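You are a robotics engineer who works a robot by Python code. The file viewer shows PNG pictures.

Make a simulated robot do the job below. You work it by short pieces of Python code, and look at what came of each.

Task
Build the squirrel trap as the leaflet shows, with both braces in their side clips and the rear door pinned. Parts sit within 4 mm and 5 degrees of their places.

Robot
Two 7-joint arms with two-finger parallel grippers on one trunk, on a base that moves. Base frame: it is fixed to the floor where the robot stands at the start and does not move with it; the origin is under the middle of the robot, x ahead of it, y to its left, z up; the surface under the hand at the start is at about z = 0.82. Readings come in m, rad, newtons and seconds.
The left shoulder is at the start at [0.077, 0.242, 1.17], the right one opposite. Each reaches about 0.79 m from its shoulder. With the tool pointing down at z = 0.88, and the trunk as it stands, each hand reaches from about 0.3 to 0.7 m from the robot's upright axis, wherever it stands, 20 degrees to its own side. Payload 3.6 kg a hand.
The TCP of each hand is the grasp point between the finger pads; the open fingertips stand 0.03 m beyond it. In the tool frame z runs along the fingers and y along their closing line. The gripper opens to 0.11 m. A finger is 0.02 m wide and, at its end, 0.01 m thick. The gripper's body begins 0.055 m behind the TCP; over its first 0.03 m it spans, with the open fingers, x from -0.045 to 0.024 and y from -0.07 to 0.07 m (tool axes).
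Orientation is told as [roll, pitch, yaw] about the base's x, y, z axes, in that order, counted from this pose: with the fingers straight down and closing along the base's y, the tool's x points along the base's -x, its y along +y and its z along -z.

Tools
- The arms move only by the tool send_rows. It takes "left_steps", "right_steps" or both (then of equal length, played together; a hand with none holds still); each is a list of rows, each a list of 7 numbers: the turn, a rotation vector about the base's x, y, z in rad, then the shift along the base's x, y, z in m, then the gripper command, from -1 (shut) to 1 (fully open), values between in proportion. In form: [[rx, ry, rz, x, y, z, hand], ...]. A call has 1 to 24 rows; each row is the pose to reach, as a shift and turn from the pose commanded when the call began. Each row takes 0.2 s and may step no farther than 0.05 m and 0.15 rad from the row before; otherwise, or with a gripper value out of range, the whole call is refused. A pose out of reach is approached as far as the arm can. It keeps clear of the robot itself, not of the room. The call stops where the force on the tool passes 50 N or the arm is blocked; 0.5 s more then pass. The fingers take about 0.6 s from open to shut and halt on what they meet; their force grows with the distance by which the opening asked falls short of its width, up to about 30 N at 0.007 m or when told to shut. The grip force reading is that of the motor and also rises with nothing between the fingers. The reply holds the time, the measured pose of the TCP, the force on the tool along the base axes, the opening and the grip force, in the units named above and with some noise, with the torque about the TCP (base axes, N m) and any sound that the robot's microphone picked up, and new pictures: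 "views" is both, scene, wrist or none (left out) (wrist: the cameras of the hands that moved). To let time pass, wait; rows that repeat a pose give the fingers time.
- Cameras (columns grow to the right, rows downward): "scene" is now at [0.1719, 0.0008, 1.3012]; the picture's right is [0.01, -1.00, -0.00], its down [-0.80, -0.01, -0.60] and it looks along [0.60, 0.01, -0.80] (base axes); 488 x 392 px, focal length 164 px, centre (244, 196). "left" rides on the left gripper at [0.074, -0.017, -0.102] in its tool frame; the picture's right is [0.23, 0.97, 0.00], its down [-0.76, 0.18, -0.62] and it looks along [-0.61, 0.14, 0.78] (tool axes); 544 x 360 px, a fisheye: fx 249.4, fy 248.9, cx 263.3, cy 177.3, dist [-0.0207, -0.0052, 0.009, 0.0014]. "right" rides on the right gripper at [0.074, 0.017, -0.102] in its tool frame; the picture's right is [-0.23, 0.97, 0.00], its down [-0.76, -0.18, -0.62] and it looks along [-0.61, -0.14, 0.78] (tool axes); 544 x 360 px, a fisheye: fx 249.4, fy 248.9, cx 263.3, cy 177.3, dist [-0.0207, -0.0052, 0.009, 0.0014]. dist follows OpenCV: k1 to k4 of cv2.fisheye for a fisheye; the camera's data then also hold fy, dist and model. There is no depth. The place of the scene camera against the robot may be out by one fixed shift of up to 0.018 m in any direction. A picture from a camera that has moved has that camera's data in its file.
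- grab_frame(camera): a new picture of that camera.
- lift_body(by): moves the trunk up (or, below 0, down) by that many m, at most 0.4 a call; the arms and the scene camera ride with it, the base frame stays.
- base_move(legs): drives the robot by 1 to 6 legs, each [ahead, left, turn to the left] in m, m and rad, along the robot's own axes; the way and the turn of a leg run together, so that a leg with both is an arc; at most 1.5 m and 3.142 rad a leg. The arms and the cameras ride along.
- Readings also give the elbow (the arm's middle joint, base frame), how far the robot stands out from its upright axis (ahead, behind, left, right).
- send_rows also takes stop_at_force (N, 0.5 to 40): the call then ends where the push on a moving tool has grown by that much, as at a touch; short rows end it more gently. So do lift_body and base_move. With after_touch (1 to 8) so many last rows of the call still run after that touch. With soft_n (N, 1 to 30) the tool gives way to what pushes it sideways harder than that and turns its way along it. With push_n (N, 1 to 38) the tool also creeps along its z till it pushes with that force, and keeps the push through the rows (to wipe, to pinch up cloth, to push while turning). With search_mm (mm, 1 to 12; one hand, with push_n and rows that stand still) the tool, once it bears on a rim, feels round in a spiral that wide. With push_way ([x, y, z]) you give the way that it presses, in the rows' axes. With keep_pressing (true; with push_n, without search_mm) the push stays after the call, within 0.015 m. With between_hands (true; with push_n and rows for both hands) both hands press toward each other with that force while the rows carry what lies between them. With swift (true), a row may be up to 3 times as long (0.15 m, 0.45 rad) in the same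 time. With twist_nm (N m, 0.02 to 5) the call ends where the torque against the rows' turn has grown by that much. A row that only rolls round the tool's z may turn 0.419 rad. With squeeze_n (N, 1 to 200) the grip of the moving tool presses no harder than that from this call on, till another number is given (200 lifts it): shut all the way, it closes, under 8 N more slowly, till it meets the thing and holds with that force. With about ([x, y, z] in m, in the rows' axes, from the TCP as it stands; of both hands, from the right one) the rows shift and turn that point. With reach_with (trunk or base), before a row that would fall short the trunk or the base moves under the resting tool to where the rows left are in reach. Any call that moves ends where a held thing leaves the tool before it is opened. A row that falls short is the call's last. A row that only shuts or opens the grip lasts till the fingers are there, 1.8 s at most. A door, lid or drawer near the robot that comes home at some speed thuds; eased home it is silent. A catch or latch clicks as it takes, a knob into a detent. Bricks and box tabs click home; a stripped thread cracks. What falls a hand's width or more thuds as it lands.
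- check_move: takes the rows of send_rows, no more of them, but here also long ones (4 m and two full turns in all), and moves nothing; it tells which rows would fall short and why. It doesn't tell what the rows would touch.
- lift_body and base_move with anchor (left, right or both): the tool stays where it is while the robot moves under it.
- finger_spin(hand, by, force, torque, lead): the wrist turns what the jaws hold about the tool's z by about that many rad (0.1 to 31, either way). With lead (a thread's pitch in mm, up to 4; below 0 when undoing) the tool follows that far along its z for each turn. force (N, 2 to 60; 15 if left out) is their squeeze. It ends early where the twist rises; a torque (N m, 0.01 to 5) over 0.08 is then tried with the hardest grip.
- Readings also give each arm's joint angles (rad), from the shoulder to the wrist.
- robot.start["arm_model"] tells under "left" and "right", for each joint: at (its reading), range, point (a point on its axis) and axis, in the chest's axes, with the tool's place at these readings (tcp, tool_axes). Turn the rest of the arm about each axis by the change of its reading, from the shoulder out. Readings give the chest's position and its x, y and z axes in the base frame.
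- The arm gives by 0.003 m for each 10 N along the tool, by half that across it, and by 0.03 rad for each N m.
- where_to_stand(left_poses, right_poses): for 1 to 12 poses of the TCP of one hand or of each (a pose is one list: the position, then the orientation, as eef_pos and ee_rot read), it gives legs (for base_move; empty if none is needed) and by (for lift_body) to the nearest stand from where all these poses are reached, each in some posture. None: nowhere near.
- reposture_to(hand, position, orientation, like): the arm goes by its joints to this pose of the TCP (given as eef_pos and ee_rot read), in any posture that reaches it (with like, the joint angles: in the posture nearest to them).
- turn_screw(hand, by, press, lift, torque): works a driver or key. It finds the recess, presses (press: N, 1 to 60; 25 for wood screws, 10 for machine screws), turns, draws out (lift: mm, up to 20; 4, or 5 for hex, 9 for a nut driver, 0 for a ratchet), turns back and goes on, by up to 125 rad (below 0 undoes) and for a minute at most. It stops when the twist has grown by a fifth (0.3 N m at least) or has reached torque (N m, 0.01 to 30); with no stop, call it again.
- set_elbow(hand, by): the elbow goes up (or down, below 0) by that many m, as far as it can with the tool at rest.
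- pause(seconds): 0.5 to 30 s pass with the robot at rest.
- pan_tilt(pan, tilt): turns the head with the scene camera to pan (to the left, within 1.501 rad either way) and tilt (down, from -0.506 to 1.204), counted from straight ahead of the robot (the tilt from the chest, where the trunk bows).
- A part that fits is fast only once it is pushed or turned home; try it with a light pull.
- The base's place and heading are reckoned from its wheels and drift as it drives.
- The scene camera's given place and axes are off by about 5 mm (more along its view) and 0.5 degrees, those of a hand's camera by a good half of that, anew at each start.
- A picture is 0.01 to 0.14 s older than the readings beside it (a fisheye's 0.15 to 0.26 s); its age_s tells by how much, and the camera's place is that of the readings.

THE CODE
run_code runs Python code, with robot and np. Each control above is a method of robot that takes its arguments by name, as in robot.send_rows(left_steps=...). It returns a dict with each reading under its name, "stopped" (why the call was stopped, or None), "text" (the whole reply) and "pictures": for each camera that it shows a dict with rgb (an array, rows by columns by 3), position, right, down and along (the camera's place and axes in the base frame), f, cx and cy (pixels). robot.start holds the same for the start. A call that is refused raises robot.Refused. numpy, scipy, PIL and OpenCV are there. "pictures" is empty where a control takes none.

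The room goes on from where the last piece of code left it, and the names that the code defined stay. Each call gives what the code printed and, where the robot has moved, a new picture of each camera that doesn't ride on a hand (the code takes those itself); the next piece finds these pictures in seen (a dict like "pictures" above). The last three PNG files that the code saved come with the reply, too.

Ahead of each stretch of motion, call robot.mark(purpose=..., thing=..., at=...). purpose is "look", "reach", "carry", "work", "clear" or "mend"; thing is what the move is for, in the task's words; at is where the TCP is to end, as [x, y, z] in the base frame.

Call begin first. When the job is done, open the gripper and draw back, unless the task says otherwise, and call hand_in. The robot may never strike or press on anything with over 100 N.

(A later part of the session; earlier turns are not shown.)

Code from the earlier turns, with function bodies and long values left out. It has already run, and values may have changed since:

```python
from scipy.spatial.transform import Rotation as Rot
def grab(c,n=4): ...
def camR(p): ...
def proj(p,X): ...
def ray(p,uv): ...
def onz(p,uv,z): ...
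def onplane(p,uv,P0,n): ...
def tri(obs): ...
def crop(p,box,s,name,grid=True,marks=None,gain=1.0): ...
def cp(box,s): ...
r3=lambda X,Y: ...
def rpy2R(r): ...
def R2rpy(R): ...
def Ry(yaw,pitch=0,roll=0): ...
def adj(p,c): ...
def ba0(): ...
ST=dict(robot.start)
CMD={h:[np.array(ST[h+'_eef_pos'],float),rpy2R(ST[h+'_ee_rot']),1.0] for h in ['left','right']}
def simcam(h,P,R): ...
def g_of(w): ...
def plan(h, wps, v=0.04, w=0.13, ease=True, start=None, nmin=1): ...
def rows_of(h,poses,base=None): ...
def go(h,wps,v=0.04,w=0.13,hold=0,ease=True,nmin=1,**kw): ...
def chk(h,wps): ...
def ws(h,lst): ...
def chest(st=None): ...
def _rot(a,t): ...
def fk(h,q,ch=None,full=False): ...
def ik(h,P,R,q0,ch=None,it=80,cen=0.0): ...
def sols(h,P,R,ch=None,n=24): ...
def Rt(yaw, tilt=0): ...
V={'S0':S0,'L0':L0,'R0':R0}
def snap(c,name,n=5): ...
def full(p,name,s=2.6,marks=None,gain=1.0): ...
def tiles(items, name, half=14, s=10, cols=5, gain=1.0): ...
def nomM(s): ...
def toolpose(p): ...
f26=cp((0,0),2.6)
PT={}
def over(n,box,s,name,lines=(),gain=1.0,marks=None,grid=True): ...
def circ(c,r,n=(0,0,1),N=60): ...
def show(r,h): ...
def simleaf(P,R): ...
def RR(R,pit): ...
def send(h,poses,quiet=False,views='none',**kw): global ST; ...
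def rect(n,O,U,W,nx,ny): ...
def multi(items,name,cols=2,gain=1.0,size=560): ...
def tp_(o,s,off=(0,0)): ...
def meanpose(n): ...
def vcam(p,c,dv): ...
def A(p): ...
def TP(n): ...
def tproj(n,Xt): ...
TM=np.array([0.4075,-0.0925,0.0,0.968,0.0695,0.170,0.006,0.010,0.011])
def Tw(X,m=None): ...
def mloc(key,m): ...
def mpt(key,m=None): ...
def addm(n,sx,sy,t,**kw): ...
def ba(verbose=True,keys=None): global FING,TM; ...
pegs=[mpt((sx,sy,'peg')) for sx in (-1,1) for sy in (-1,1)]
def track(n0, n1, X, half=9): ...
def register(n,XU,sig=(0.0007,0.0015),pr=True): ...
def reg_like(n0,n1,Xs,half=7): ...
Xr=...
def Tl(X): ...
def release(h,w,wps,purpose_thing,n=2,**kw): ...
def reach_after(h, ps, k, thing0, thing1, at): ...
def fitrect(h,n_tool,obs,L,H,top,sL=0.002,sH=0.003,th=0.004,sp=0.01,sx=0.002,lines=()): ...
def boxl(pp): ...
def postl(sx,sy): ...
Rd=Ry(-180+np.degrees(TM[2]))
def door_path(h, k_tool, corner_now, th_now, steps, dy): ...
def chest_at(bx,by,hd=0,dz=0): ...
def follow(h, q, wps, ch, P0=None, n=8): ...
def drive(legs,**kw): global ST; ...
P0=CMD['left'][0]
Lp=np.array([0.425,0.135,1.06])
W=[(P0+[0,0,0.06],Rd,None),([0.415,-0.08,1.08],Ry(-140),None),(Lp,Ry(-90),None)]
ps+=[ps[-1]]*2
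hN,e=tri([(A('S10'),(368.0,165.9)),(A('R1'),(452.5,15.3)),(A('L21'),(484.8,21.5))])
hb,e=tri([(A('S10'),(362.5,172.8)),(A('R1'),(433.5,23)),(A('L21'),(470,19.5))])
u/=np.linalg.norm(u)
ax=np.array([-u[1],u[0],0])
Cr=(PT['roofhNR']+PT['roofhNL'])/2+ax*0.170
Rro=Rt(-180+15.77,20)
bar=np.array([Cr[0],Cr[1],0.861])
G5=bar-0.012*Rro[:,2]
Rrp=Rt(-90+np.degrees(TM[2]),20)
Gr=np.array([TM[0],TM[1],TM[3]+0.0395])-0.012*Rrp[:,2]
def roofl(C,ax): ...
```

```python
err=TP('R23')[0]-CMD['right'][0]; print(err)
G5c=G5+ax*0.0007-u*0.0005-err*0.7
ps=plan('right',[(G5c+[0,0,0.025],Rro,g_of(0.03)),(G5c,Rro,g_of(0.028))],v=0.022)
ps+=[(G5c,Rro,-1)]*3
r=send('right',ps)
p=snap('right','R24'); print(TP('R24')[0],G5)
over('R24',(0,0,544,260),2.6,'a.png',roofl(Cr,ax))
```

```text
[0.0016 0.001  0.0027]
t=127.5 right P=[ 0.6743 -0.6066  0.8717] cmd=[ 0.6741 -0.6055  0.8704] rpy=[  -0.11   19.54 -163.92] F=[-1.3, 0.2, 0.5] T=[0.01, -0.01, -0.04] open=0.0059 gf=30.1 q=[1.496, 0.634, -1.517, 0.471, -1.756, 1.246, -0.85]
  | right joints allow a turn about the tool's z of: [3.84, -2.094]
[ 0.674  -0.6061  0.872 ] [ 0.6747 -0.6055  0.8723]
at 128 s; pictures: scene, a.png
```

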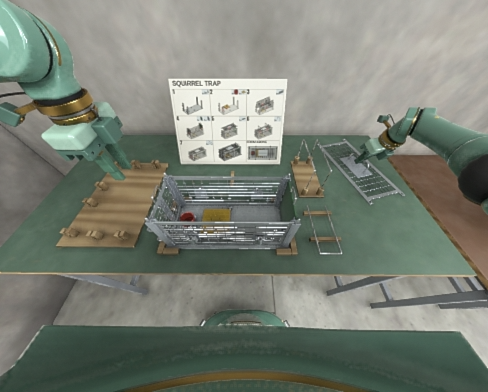

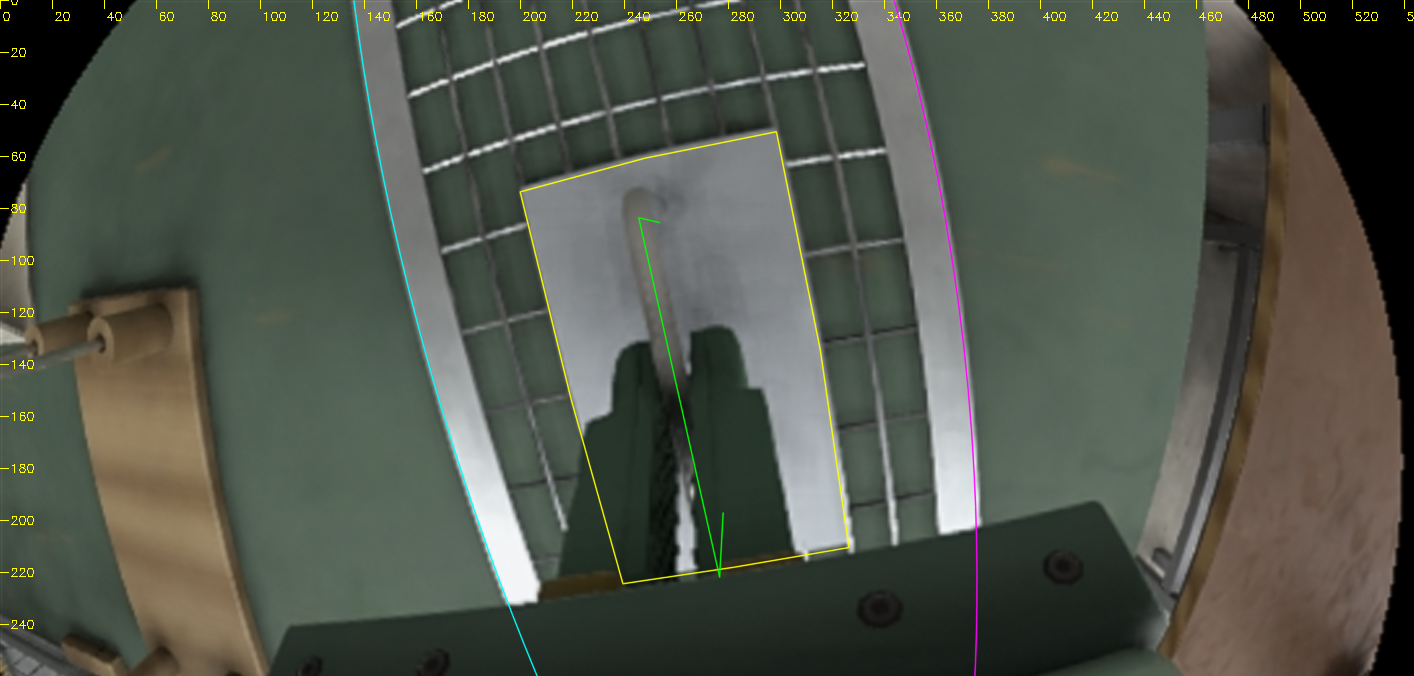

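```python
P,R=TP('R24'); rc_t=(Cr+ax*0.0005-P)@R; rax_t=ax@R; rup_t=np.array([0,0,1.])@R; print(rc_t,rax_t,rup_t)
def hand_for_roof(Cw,yaw):
    a=np.array([-np.sin(yaw),np.cos(yaw),0]); up=np.array([0,0,1.])
    Rw=np.array([a,up,np.cross(a,up)]).T@np.array([rax_t,rup_t,np.cross(rax_t,rup_t)])
    return Cw-Rw@rc_t,Rw
Ph,Rh=hand_for_roof(np.array([TM[0],TM[1],0.9885]),TM[2]); print(Ph,np.degrees(R2rpy(Rh)))
def send_with(h,poses,other,g,**kw):
    global ST
    n=len(poses); k=int(np.ceil(n/24)); sz=int(np.ceil(n/k))
    for i in range(0,n,sz):
        ch=poses[i:i+sz]
        r=robot.send_rows(**{h+'_steps':rows_of(h,ch),other+'_steps':[[0,0,0,0,0,0,g]]*len(ch)},views='none',**kw); ST=r; CMD[other][2]=g
        if r['stopped']:
            CMD[h]=[np.array(r[h+'_eef_pos'],float),rpy2R(r[h+'_ee_rot']),ch[-1][2]]; break
        CMD[h]=[np.array(ch[-1][0]),ch[-1][1],ch[-1][2]]
    show(r,h); return r
robot.mark(purpose='carry',thing='roof',at=[float(Ph[0]),float(Ph[1]),float(Ph[2]-0.02)])
P0=CMD['right'][0]
ps=plan('right',[(P0+[-0.003,0,0.04],None,None),([0.655,-0.59,1.005],Rro,None),([0.56,-0.42,1.075],Rt(-135,20),None),(Ph+[0.004,-0.015,0.03],Rh,None),(Ph,Rh,None)],v=0.035,w=0.09); ps+=[ps[-1]]*2
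r=send_with('right',ps,'left',g_of(0.002))
p=snap('right','R25'); print(TP('R25')[0]); p=snap('left','L25'); p=snap('scene','S11')
P,R=TP('R25'); Cw=P+R@rc_t; aw=R@rax_t; print(Tl(Cw)*1000,aw,R@rup_t)
over('R25',(0,0,544,260),2.6,'a.png',roofl(Cw,aw))
crop(V['L25'],(130,110,330,220),7,'b.png')
crop(V['S11'],(135,150,315,255),8,'c.png')
```

```text
[-0.0113 -0.0002  0.0483] [0.9426 0.0039 0.3339] [ 0.3339 -0.0032 -0.9426]
[ 0.407  -0.0975  1.0378] [ -0.1965  19.504  -89.5252]
t=133.1 right P=[ 0.4079 -0.0973  1.0388] cmd=[ 0.407  -0.0975  1.0378] rpy=[ -0.23  19.14 -89.5 ] F=[-0.3, 0.1, -5.6] T=[0.01, 0.0, -0.02] open=0.0059 gf=29.8 q=[1.855, 0.286, -1.553, 1.864, -1.868, 1.487, -0.431]
  | left joints allow a turn about the tool's z of: [3.665, -3.316] | right joints allow a turn about the tool's z of: [4.014, -2.618]
[ 0.4083 -0.0975  1.0386]
[ 1.1886 -0.3682 23.433 ] [-0.0053  1.     -0.008 ] [0.0003 0.008  1.    ]
at 133 s; pictures: scene, a.png, b.png, c.png
```

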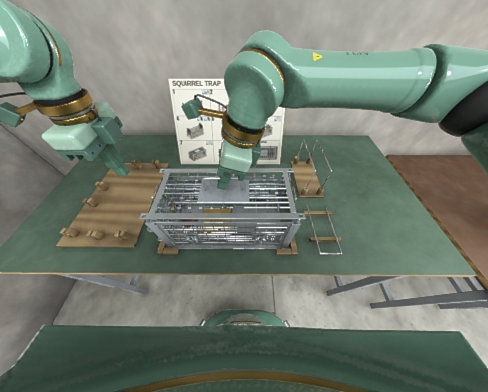

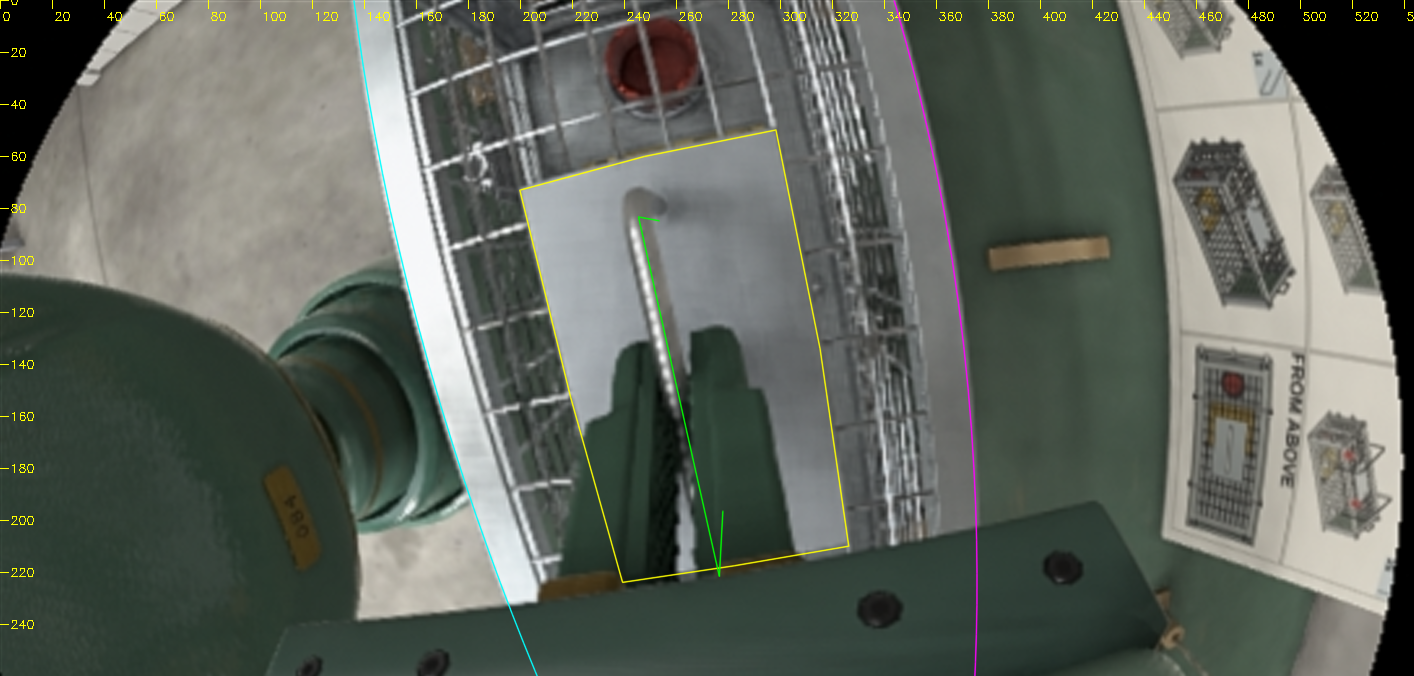

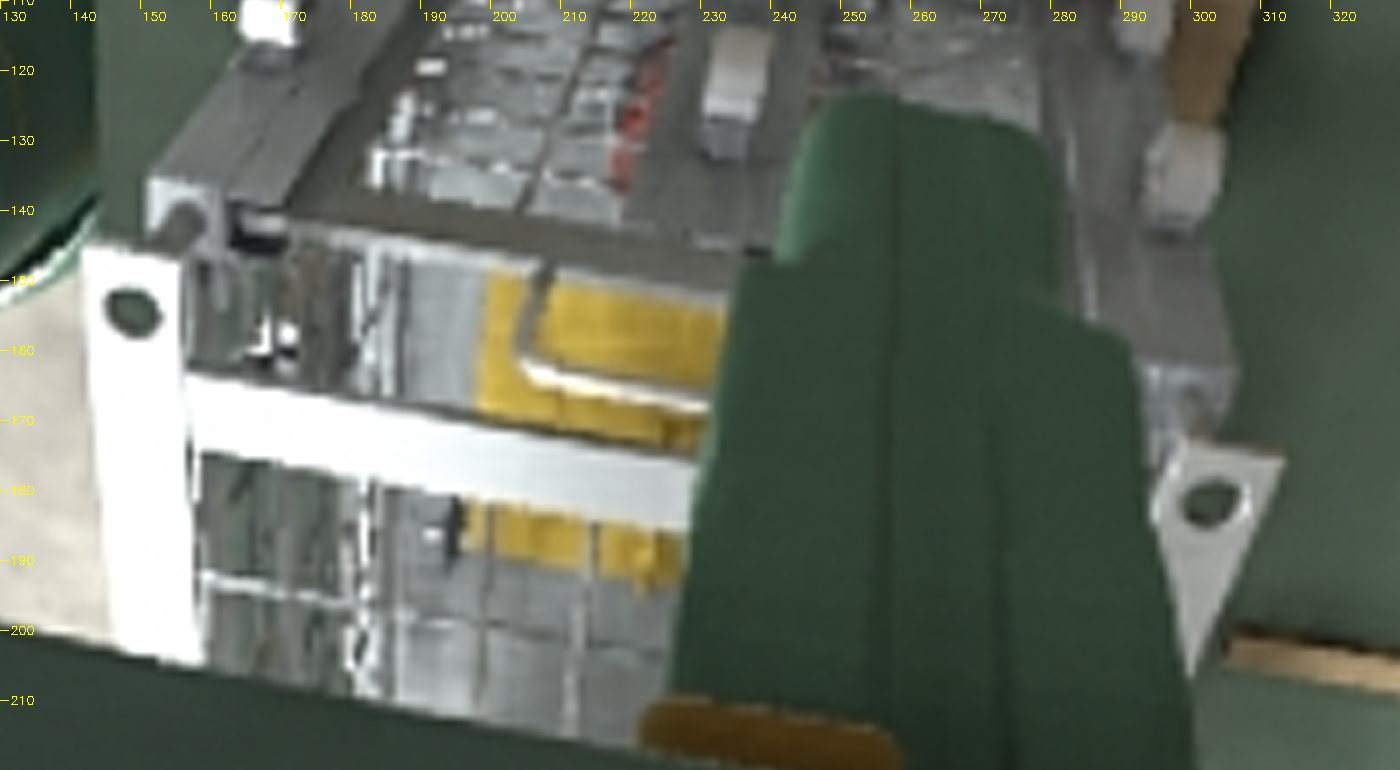

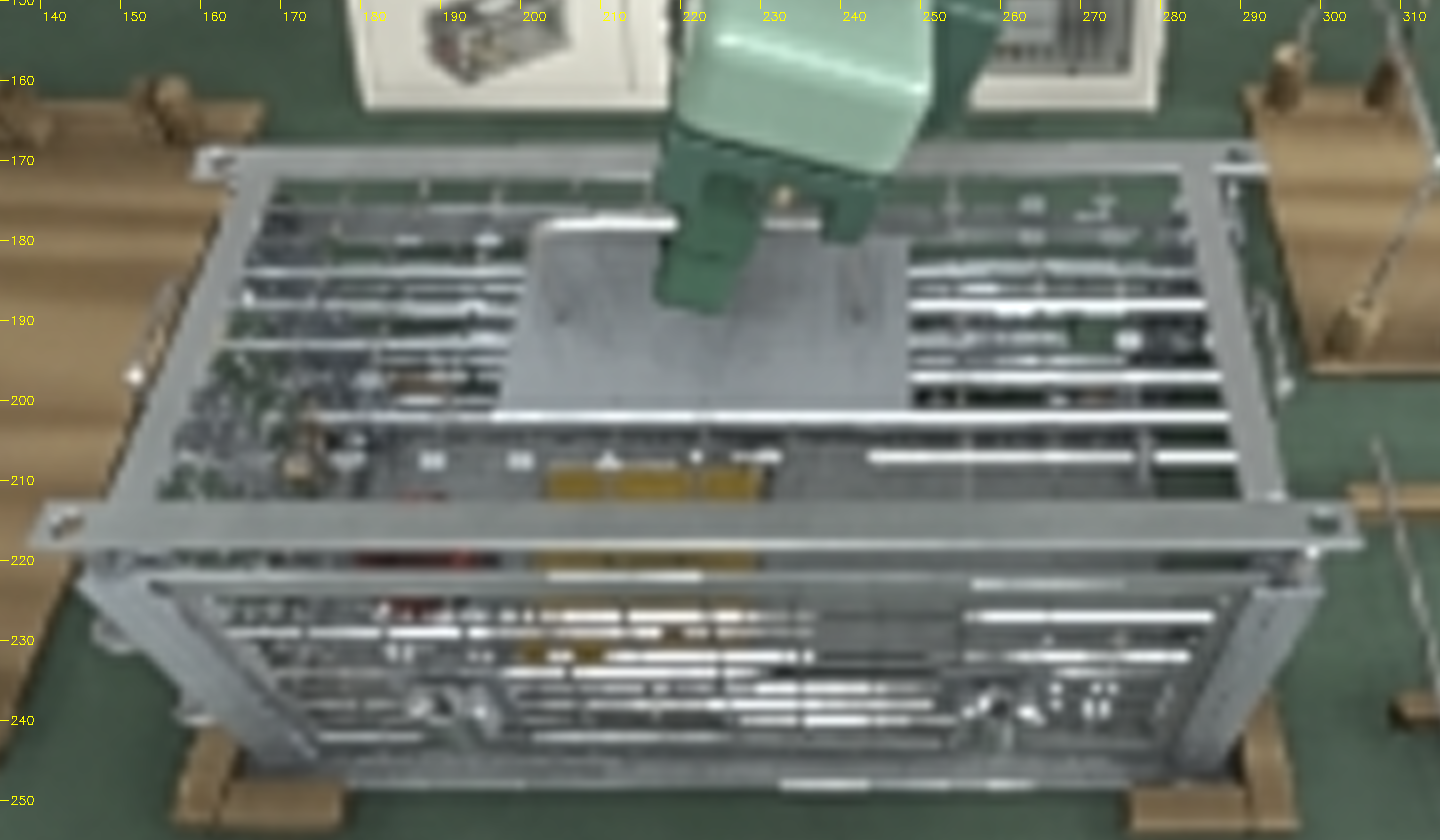

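```python
register('L25',[(mpt((-1,1,'oc')),(150.8,135.2)),(mpt((1,1,'oc')),(307,163.5)),(Tw([-TM[4],TM[5],0]),(156.3,141.8)),(Tw([TM[4],TM[5],0]),(300.3,168.3))],sig=(0.001,0.002))
it=[('S10',proj(A('S10'),mpt((sx,sy,'peg'))),f'{sx}{sy}') for sx in (-1,1) for sy in (-1,1)]+[('S11',proj(A('S11'),Cw+aw*sy*0.17+np.array([aw[1],-aw[0],0])*sx*0.07+[0,0,0.0005]),f'{sx}{sy}') for sx in (-1,1) for sy in (-1,1)]
tiles(it,'a.png',half=8,s=20,cols=4)
for uv in [(148.9,154.7),(302.9,181.7)]:
    for z in [0.987,0.989]: print(z,Tl(onz(A('L25'),uv,z))*1000)
for a,b in [((148.9,154.7),(143,215.6)),((302.9,181.7),(162,170.3))]:
    X,e=tri([(A('L25'),a),(A('S11'),b)]); print(Tl(X)*1000,e)
```

```text
L25 dv [-0.2 -0.6 -2.   0.1 -0.2 -0.6] res [ 0.2  0.3  0.1  1.   0.  -0.5 -0.4 -0.4]
0.987 [-69.3023 168.9146  21.1645]
0.989 [-68.4391 170.4404  23.1645]
0.987 [ 70.1638 170.3015  21.1645]
0.989 [ 69.3924 171.811   23.1645]
[-68.9305 170.0301  22.4429] [array([-0.19, -0.16]), array([ 0.09, -0.08])]
[ 69.6358 171.4902  22.8709] [array([0.1 , 0.11]), array([-0.02,  0.05])]
at 133 s; pictures: a.png
```

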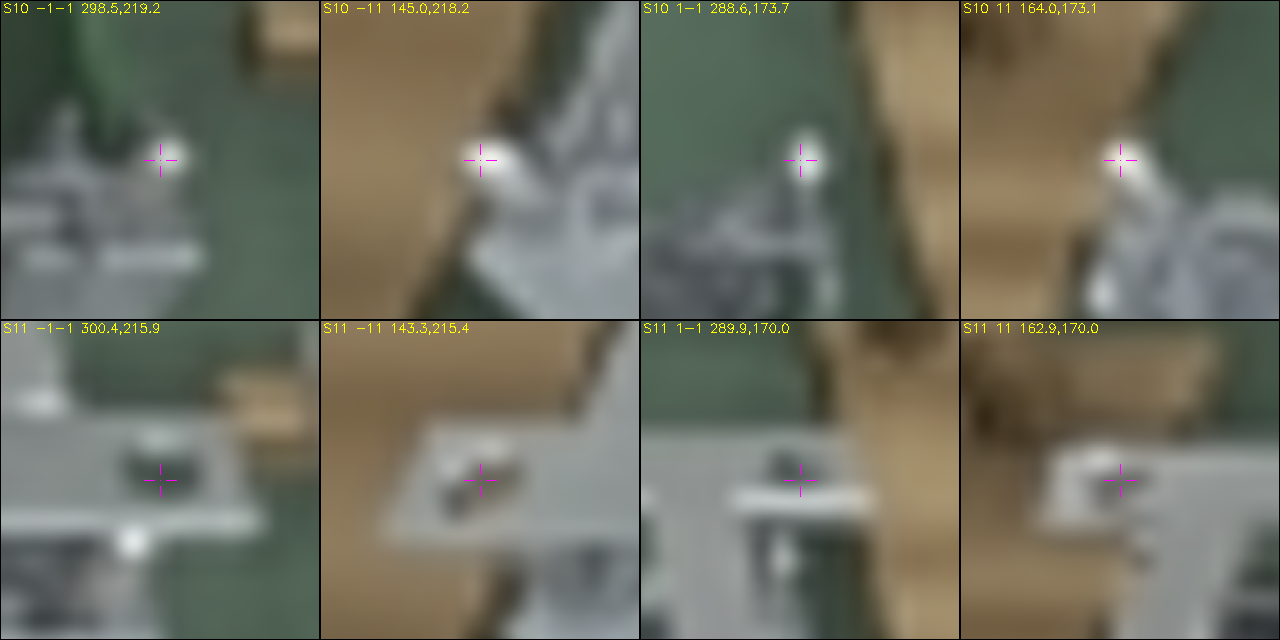

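```python
P0,R0_,_=CMD['right']; C0=P0+R0_@rc_t
Rn=Rot.from_rotvec([0.006,0,-0.0045]).as_matrix()@R0_; Pn=C0+[-0.0012,-0.0006,0]-Rn@rc_t
r=go('right',[(Pn+[0,0,-0.004],Rn,None),(Pn+[0,0,-0.028],Rn,None)],v=0.003,ease=False,stop_at_force=7)
p=snap('right','R26'); p=snap('left','L26'); p=snap('scene','S12')
P,R=TP('R26'); Cw=P+R@rc_t; aw=R@rax_t; print(Tl(Cw)*1000,aw,R@rup_t)
crop(V['L26'],(130,110,330,220),7,'b.png')
crop(V['S12'],(135,150,315,255),8,'c.png')
```

```text
t=135.7 right P=[ 0.4067 -0.0977  1.0188] cmd=[ 0.4058 -0.0984  1.0188] rpy=[ -0.34  19.6  -89.61] F=[0.5, 0.3, -5.2] T=[0.01, -0.04, -0.04] open=0.0059 gf=29.8 q=[1.813, 0.291, -1.578, 1.88, -1.904, 1.447, -0.407]
  | right joints allow a turn about the tool's z of: [4.014, -2.618] | stopped in row 10 (right hand): the force on the tool changed by as much as was asked; the commanded pose now lies on the row's line, as far along as the tool got
[-0.2487 -0.1272  3.8411] [-0.0058  1.      0.0015] [ 0.0034 -0.0015  1.    ]
at 136 s; pictures: scene, b.png, c.png
```

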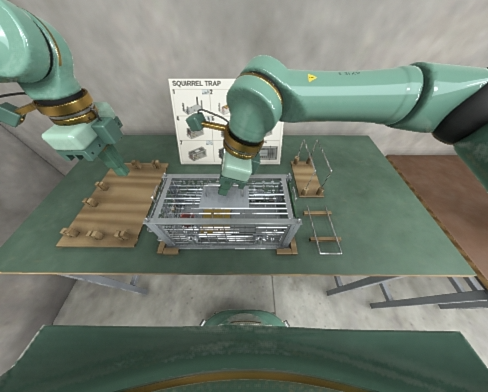

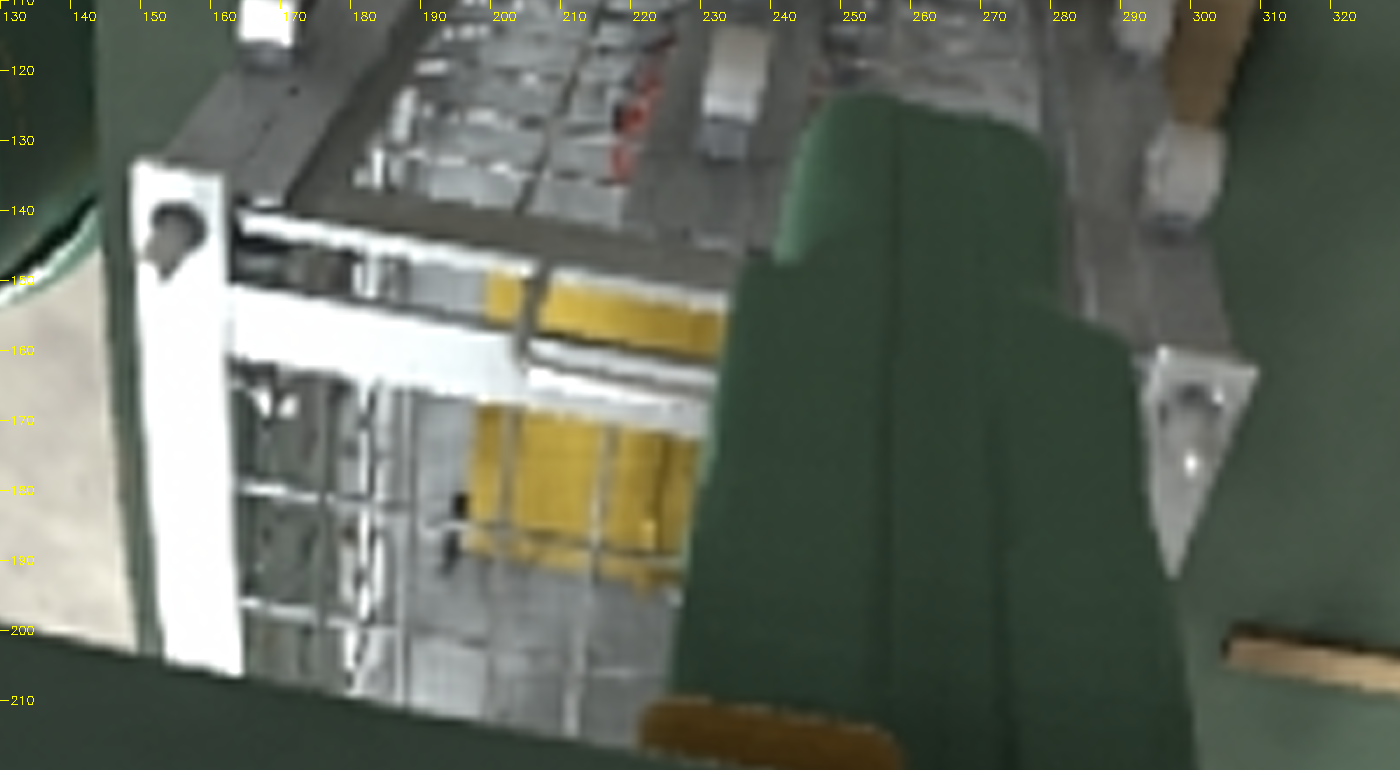

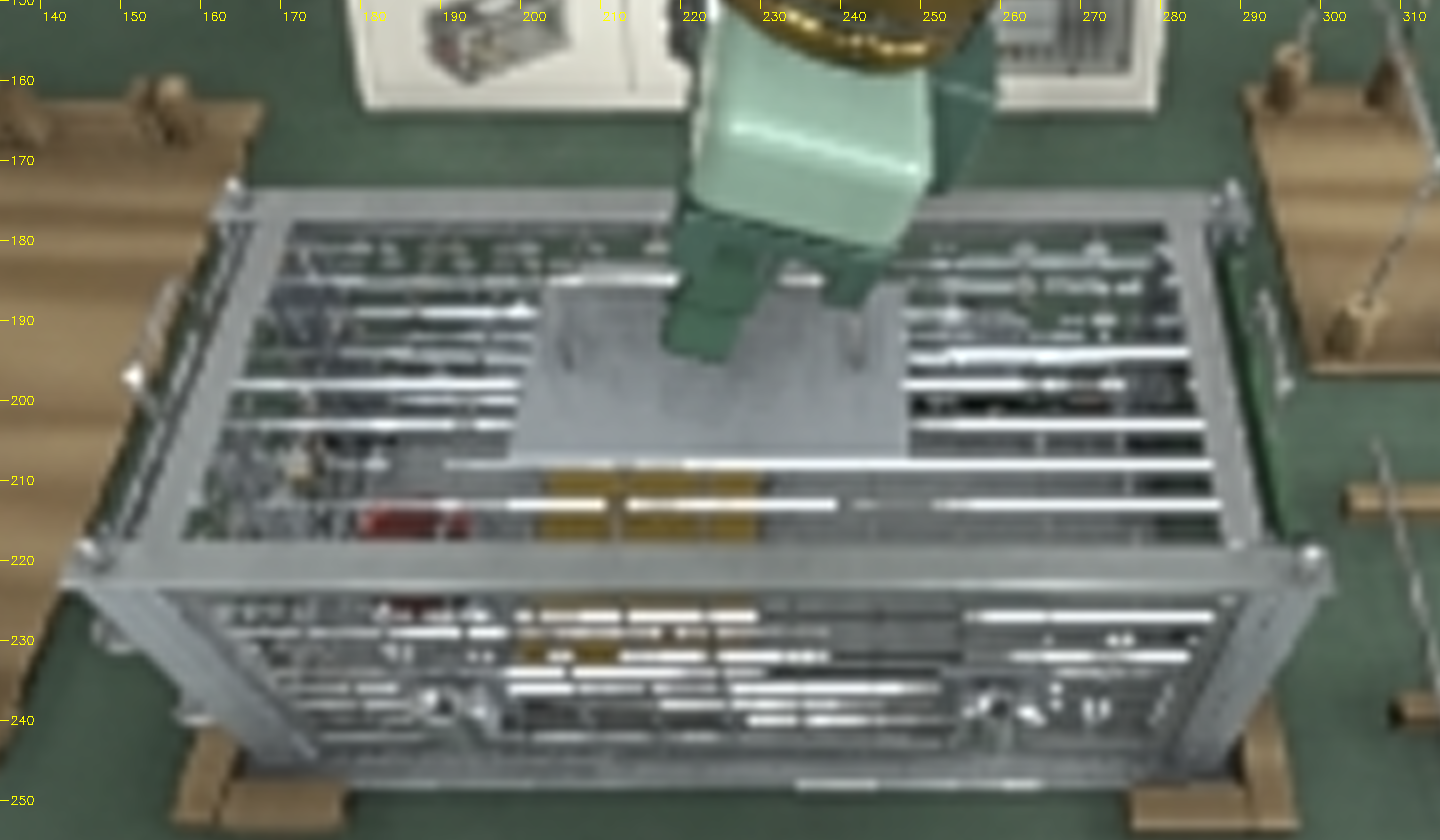

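```python
multi([('L17',(350,20,400,70)),('L15',(315,5,355,45)),('L20',(240,30,280,70)),('L15',(412,50,452,90)),('L20',(352,60,392,100)),('R20',(75,36,115,76))],'a.png',cols=3,size=480,gain=1.1)
multi([('R23',(0,100,120,260)),('L23',(350,0,510,70)),('L21',(320,0,420,50)),('L20',(415,0,515,130))],'b.png',cols=2,size=640,gain=1.2)
```

```text
at 136 s; pictures: a.png, b.png
```

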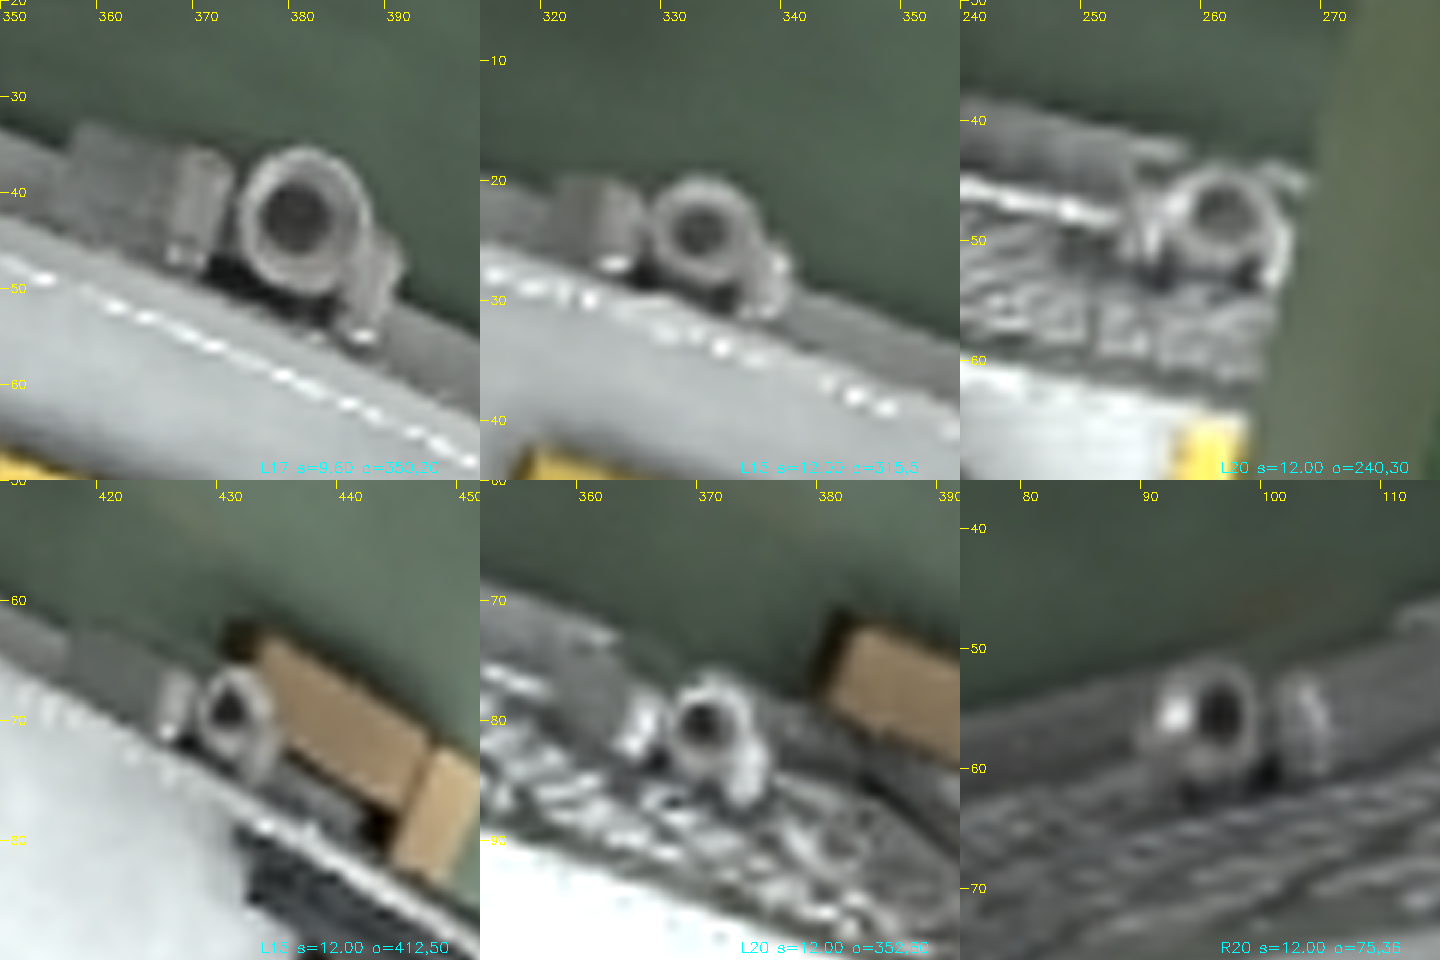

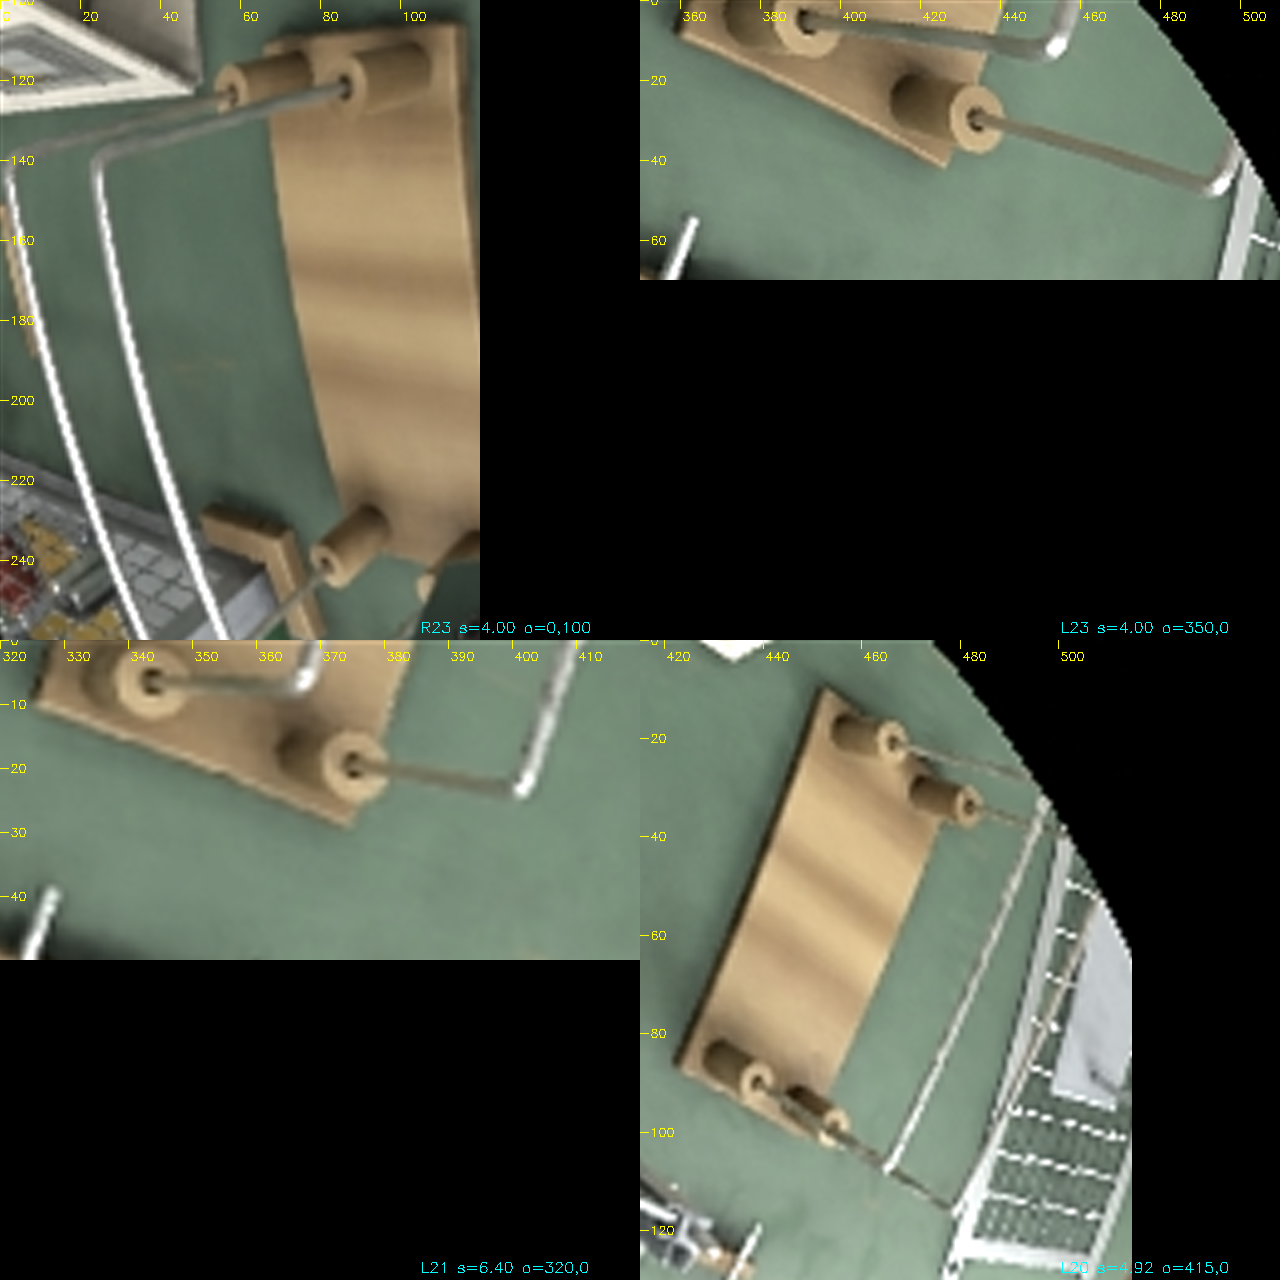

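```python
def T(nm,*o,loc=False):
    X,e=tri([(A(n),uv) for n,uv in o]); print(nm,Tl(X)*1000 if loc else X,[a.tolist() for a in e]); return X
reg_like('R12','R20',Xr[1:])
cFL=T('clipFL',('L17',(381.7,42.9)),('L15',(333.5,24.2)),('L20',(262.0,48.1)),('R20',f26(36,211)),loc=True)
cFR=T('clipFR',('L15',(431.4,69.3)),('L20',(371.0,80.5)),('R20',(95.3,55.8)),loc=True)
print('tube dia',14.5/249*np.linalg.norm(cFL-A('L17')['position']),'bore',6.5/249*np.linalg.norm(cFL-A('L17')['position']))
q23=tp_((0,100),4);q3=tp_((350,0),4,(640,0));q21=tp_((320,0),6.4,(0,640));q20=tp_((415,0),640/130,(640,640))
s1N=T('sock1N',('R23',q23(326,564)),('L23',q3(806,21)),('L21',q21(151,682)),('L20',q20(757,1083)))
s2N=T('sock2N',('L23',q3(976,119)),('L21',q21(354,764)),('L20',q20(833,1130)),('R22',f26(441,27)))
s1F=T('sock1F',('R23',q23(232,95)),('L20',q20(892,742)),('R24',f26(29,337)))
s2F=T('sock2F',('R23',q23(346,88)),('L20',q20(968,806)),('R24',f26(102,343)))
b1N=T('b1N',('L23',q3(1055,48)),('L21',q21(303,684)),('L20',q20(888,1168)),('R22',f26(231,64)))
b2N=T('b2N',('L23',q3(1218,187)),('L21',q21(522,790)),('L20',q20(957,1212)),('R22',f26(346,33)))
b1F=T('b1F',('R23',q23(8,162)),('L20',q20(1043,800)),('S10',(303.5,139.3)))
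b2F=T('b2F',('R23',q23(97,160)),('S10',(316.7,139.5)))
```

```text
R20 dv [ 0.1 -0.3 -0.9 -0.8 -0.4  0.8] res [ 0.1 -0.2 -0.3  0.2 -0.  -0.2  0.2 -0.1  0.2  0.3]
clipFL [ 82.1109  90.095  -73.4868] [[0.17, 1.61], [-0.02, 0.07], [-0.29, -0.4], [-0.1, -0.55]]
clipFR [ 82.8411 -88.9645 -69.6894] [[-0.02, -0.04], [-0.08, 0.32], [-0.03, -0.43]]
tube dia 0.012595710754459068 bore 0.005646353096826478
sock1N [ 0.5272 -0.3533  0.8581] [[0.24, 0.3], [0.48, -0.1], [-0.27, -0.36], [-0.11, 0.07]]
sock2N [ 0.5273 -0.4087  0.856 ] [[0.08, 0.71], [-0.05, 0.6], [-0.07, -0.2], [-0.38, -1.04]]
sock1F [ 0.6914 -0.3515  0.858 ] [[-0.54, -1.16], [0.27, -0.57], [1.13, 2.58]]
sock2F [ 0.6903 -0.406   0.8568] [[0.22, -0.23], [-0.08, 0.17], [-0.4, -0.15]]
b1N [ 0.5287 -0.3577  0.9412] [[-0.13, 1.12], [0.38, 0.06], [-0.4, 0.16], [-0.57, -1.21]]
b2N [ 0.5293 -0.4069  0.9418] [[0.27, 0.64], [0.22, -0.02], [-0.51, 0.29], [-0.26, -1.36]]
b1F [ 0.6868 -0.3549  0.9427] [[0.55, 2.69], [1.01, -1.59], [-0.05, 0.39]]
b2F [ 0.6894 -0.4038  0.9424] [[0.2, 0.13], [-0.02, -0.06]]
at 136 s; pictures: none, as the robot has not moved
```

```python
P0,R0_,_=CMD['right']; Rb=Rt(-179.1,8); bar1=np.array([0.6085,-0.3563,0.9418]); G6=bar1-0.0245*Rb[:,2]; print(G6)
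Rbp=Rt(-180+np.degrees(TM[2]),8)
GbR=Tw([0,-0.09,0.012])-0.0245*Rbp[:,2]; GbL=Tw([0,0.09,0.012])-0.0245*Rbp[:,2]
W=[(P0+[0,-0.015,0.05],None,None),([0.52,-0.25,1.07],Rt(-140,12),None),(G6+[0,0,0.05],Rb,g_of(0.026))]
chk('right',W+[(G6,None,None),(G6+[0,0,0.06],None,None),(GbR+[0.05,-0.04,0.135],Rbp,None),(GbR+[0,0,0.12],None,None),(GbR,None,None)])
chk('right',[(P0+[0,0,0.08],None,None),(GbL+[0,-0.1,0.13],Rbp,None),(GbL+[0,0,0.12],Rbp,None),(GbL,None,None)])
robot.mark(purpose='clear',thing='roof',at=[float(a) for a in W[0][0]])
r=send('right',release('right',0.028,W[:1],'',v=0.03,ease=False),quiet=True)
robot.mark(purpose='reach',thing='first brace',at=[float(a) for a in G6])
r=go('right',W[1:],v=0.04,hold=2)
p=snap('right','R27'); print(TP('R27')[0])
full('R27','a.png',marks=[s1N,s1F,s2N,s2F,b1N,b1F,b2N,b2F])
```

```text
[ 0.6051 -0.3564  0.9661]
every row is in reach
every row is in reach
t=140.8 right P=[ 0.6067 -0.356   1.015 ] cmd=[ 0.6051 -0.3564  1.0161] rpy=[  -0.11    7.68 -178.59] F=[0.1, -0.1, -0.9] T=[0.02, 0.01, -0.02] open=0.0261 gf=0.1 q=[1.888, 0.581, -1.728, 1.353, -2.046, 1.719, 0.216]
  | right joints allow a turn about the tool's z of: [3.142, -3.142]
[ 0.6063 -0.3565  1.0153]
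at 141 s; pictures: scene, a.png
```

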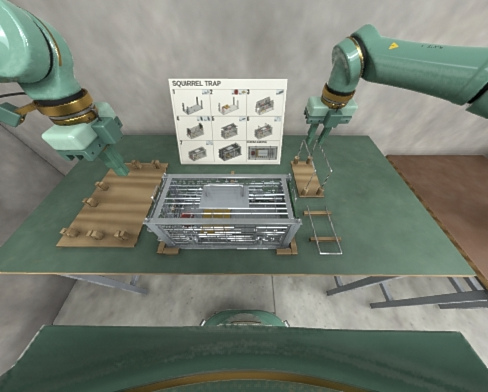

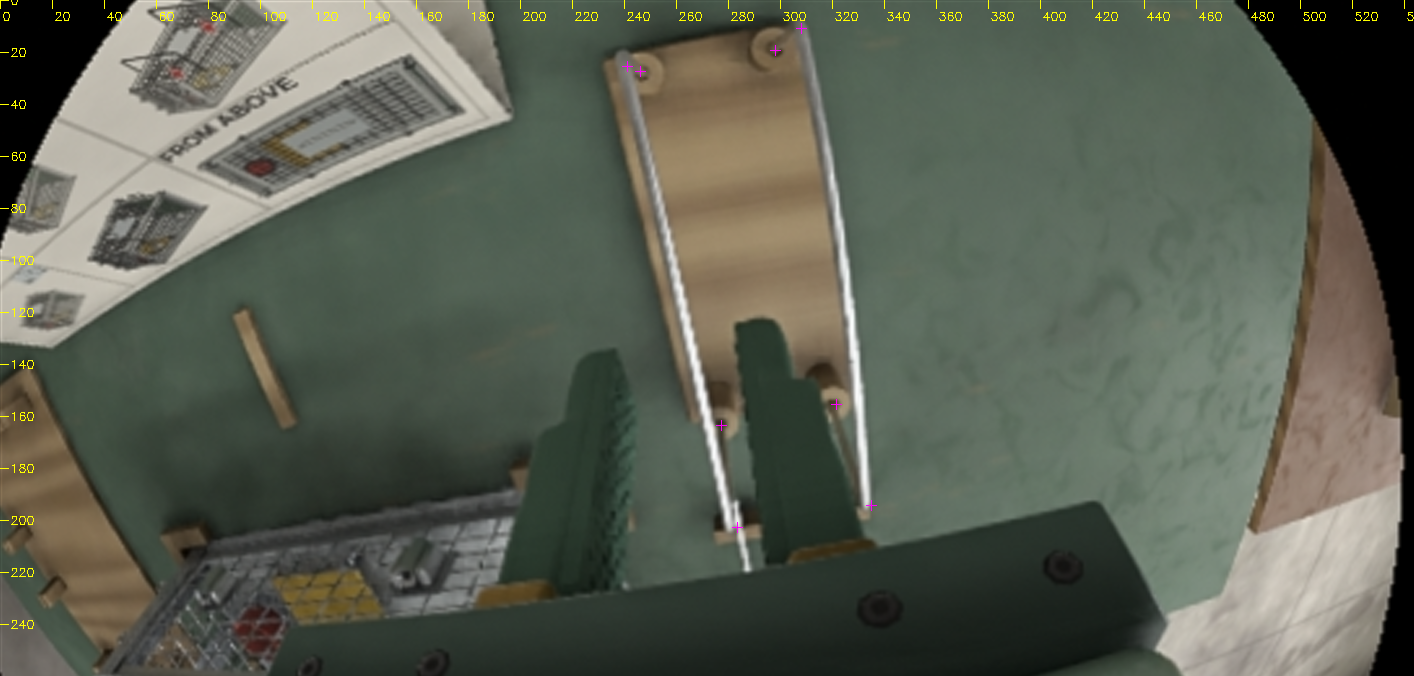

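```python
c=A('R27'); a=onz(c,f26(624,58),0.942); b=onz(c,f26(732,530),0.942); print(a,b,(a+b)/2,np.linalg.norm(a-b),np.degrees(np.arctan2(a[1]-b[1],a[0]-b[0])))
T('b2N',('R27',f26(865,513)),('L23',q3(1218,187)),('L21',q21(522,790)),('R22',f26(346,33)))
T('b2F',('R27',f26(801,27)),('R23',q23(97,160)))
err=TP('R27')[0]-CMD['right'][0]; print(err)
bar1=np.r_[((a+b)/2)[:2],0.9418]; Rb=Rt(-179.3,8); G6=bar1-0.0242*Rb[:,2]-err*[0.6,0.6,0]; print(G6)
ps=plan('right',[(G6+[0,0,0.02],Rb,g_of(0.024)),(G6,Rb,g_of(0.022))],v=0.018)
ps+=[(G6,Rb,-1)]*3
r=send('right',ps)
p=snap('right','R28'); print(TP('R28')[0])
full('R28','a.png',marks=[s1N,s1F,s2N,s2F,b1N,b1F,b2N,b2F]); p=snap('scene','S13'); crop(V['S13'],(280,110,350,205),9,'b.png')
```

```text
[ 0.6894 -0.3546  0.942 ] [ 0.5283 -0.3559  0.942 ] [ 0.6088 -0.3552  0.942 ] 0.16116862381907462 0.4542127453140716
b2N [ 0.5284 -0.4057  0.9427] [[1.29, -1.47], [-0.14, 1.17], [-0.42, 0.25], [-1.89, -0.04]]
b2F [ 0.6896 -0.4038  0.9426] [[-0.01, -0.01], [0.0, 0.01]]
[ 0.0013 -0.0001 -0.0008]
[ 0.6047 -0.3552  0.9658]
t=143.1 right P=[ 0.606  -0.3541  0.9646] cmd=[ 0.6047 -0.3552  0.9658] rpy=[  -0.06    7.56 -179.16] F=[-0.3, -0.1, -0.8] T=[0.04, 0.02, -0.06] open=0.0026 gf=30.1 q=[1.789, 0.574, -1.73, 1.354, -2.075, 1.628, 0.284]
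  | right joints allow a turn about the tool's z of: [2.967, -3.316]
[ 0.6052 -0.3541  0.9647]
at 143 s; pictures: scene, a.png, b.png
```

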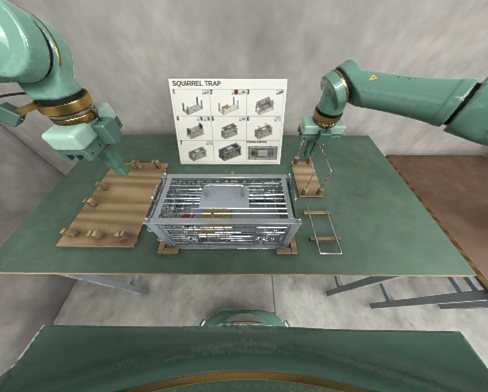

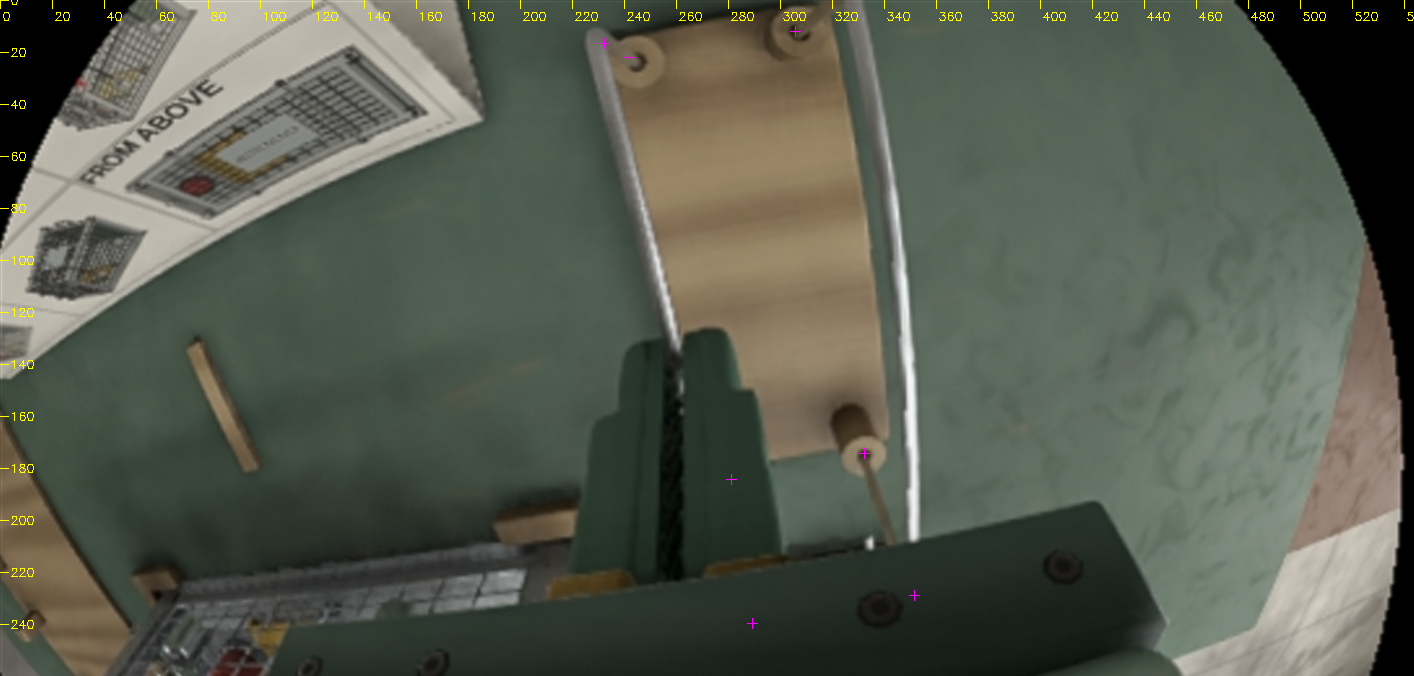

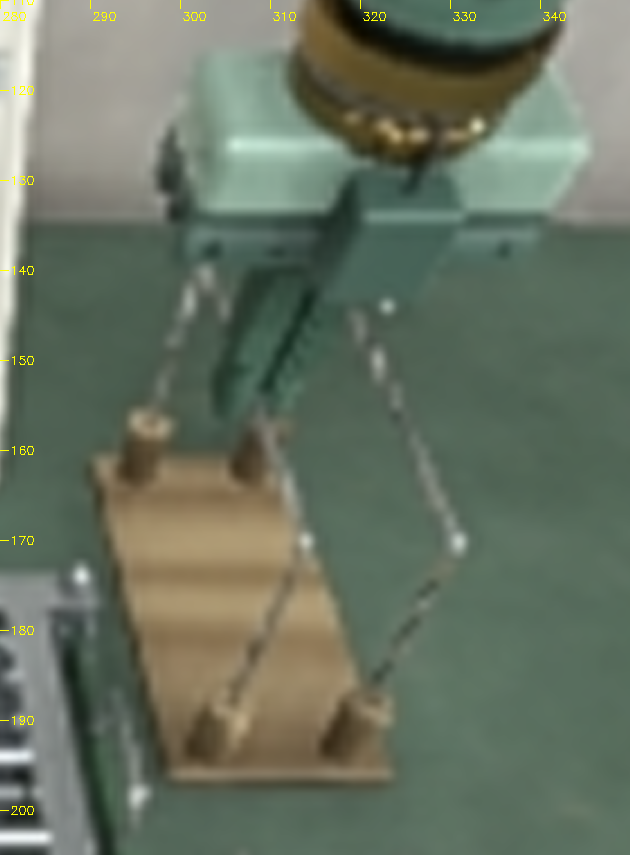

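```python
P0=CMD['right'][0]; Hb=Tw([0,-0.09,0.005+0.012+0.114])-0.0235*Rbp[:,2]; print(Hb)
robot.mark(purpose='carry',thing='first brace',at=[float(Hb[0]),float(Hb[1]),0.998])
r=go('right',[(P0+[0,0,0.036],None,None)],v=0.012,ease=False)
if not r['stopped']:
    r=go('right',[(P0+[-0.02,0.015,0.13],None,None),(Hb+[0.07,-0.06,0.035],Rbp,None),(Hb+[0.004,-0.004,0.022],None,None),(Hb,None,None)],v=0.035,hold=2)
p=snap('right','R29'); print(TP('R29')[0]); p=snap('scene','S14'); p=snap('left','L27')
clips=[Tw([sx*0.082,sy*0.09,-0.070]) for sx in (-1,1) for sy in (-1,1)]
full('R29','a.png',marks=pegs+clips); crop(A('R29'),(215,0,285,60),14,'b.png',marks=clips,gain=1.2); crop(A('S14'),(220,110,310,250),8,'c.png',marks=clips)
```

```text
[ 0.4038 -0.1821  1.1201]
t=144.3 right P=[ 0.6033 -0.3533  1.0018] cmd=[ 0.6047 -0.3552  1.0018] rpy=[  -0.06    7.56 -179.05] F=[-0.6, 0.8, -0.8] T=[0.0, 0.02, 0.01] open=0.0026 gf=29.5 q=[1.861, 0.578, -1.728, 1.365, -2.054, 1.698, 0.25]
  | right joints allow a turn about the tool's z of: [3.142, -3.316]
t=147.3 right P=[ 0.4033 -0.18    1.1192] cmd=[ 0.4038 -0.1821  1.1201] rpy=[   0.29    7.91 -179.51] F=[0.0, 0.2, -0.7] T=[0.01, -0.05, 0.02] open=0.0026 gf=30.2 q=[2.096, 0.353, -1.51, 1.936, -1.976, 1.99, 0.934]
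  | right joints allow a turn about the tool's z of: [2.618, -4.014]
[ 0.4027 -0.1796  1.1196]
at 147 s; pictures: scene, a.png, b.png, c.png
```

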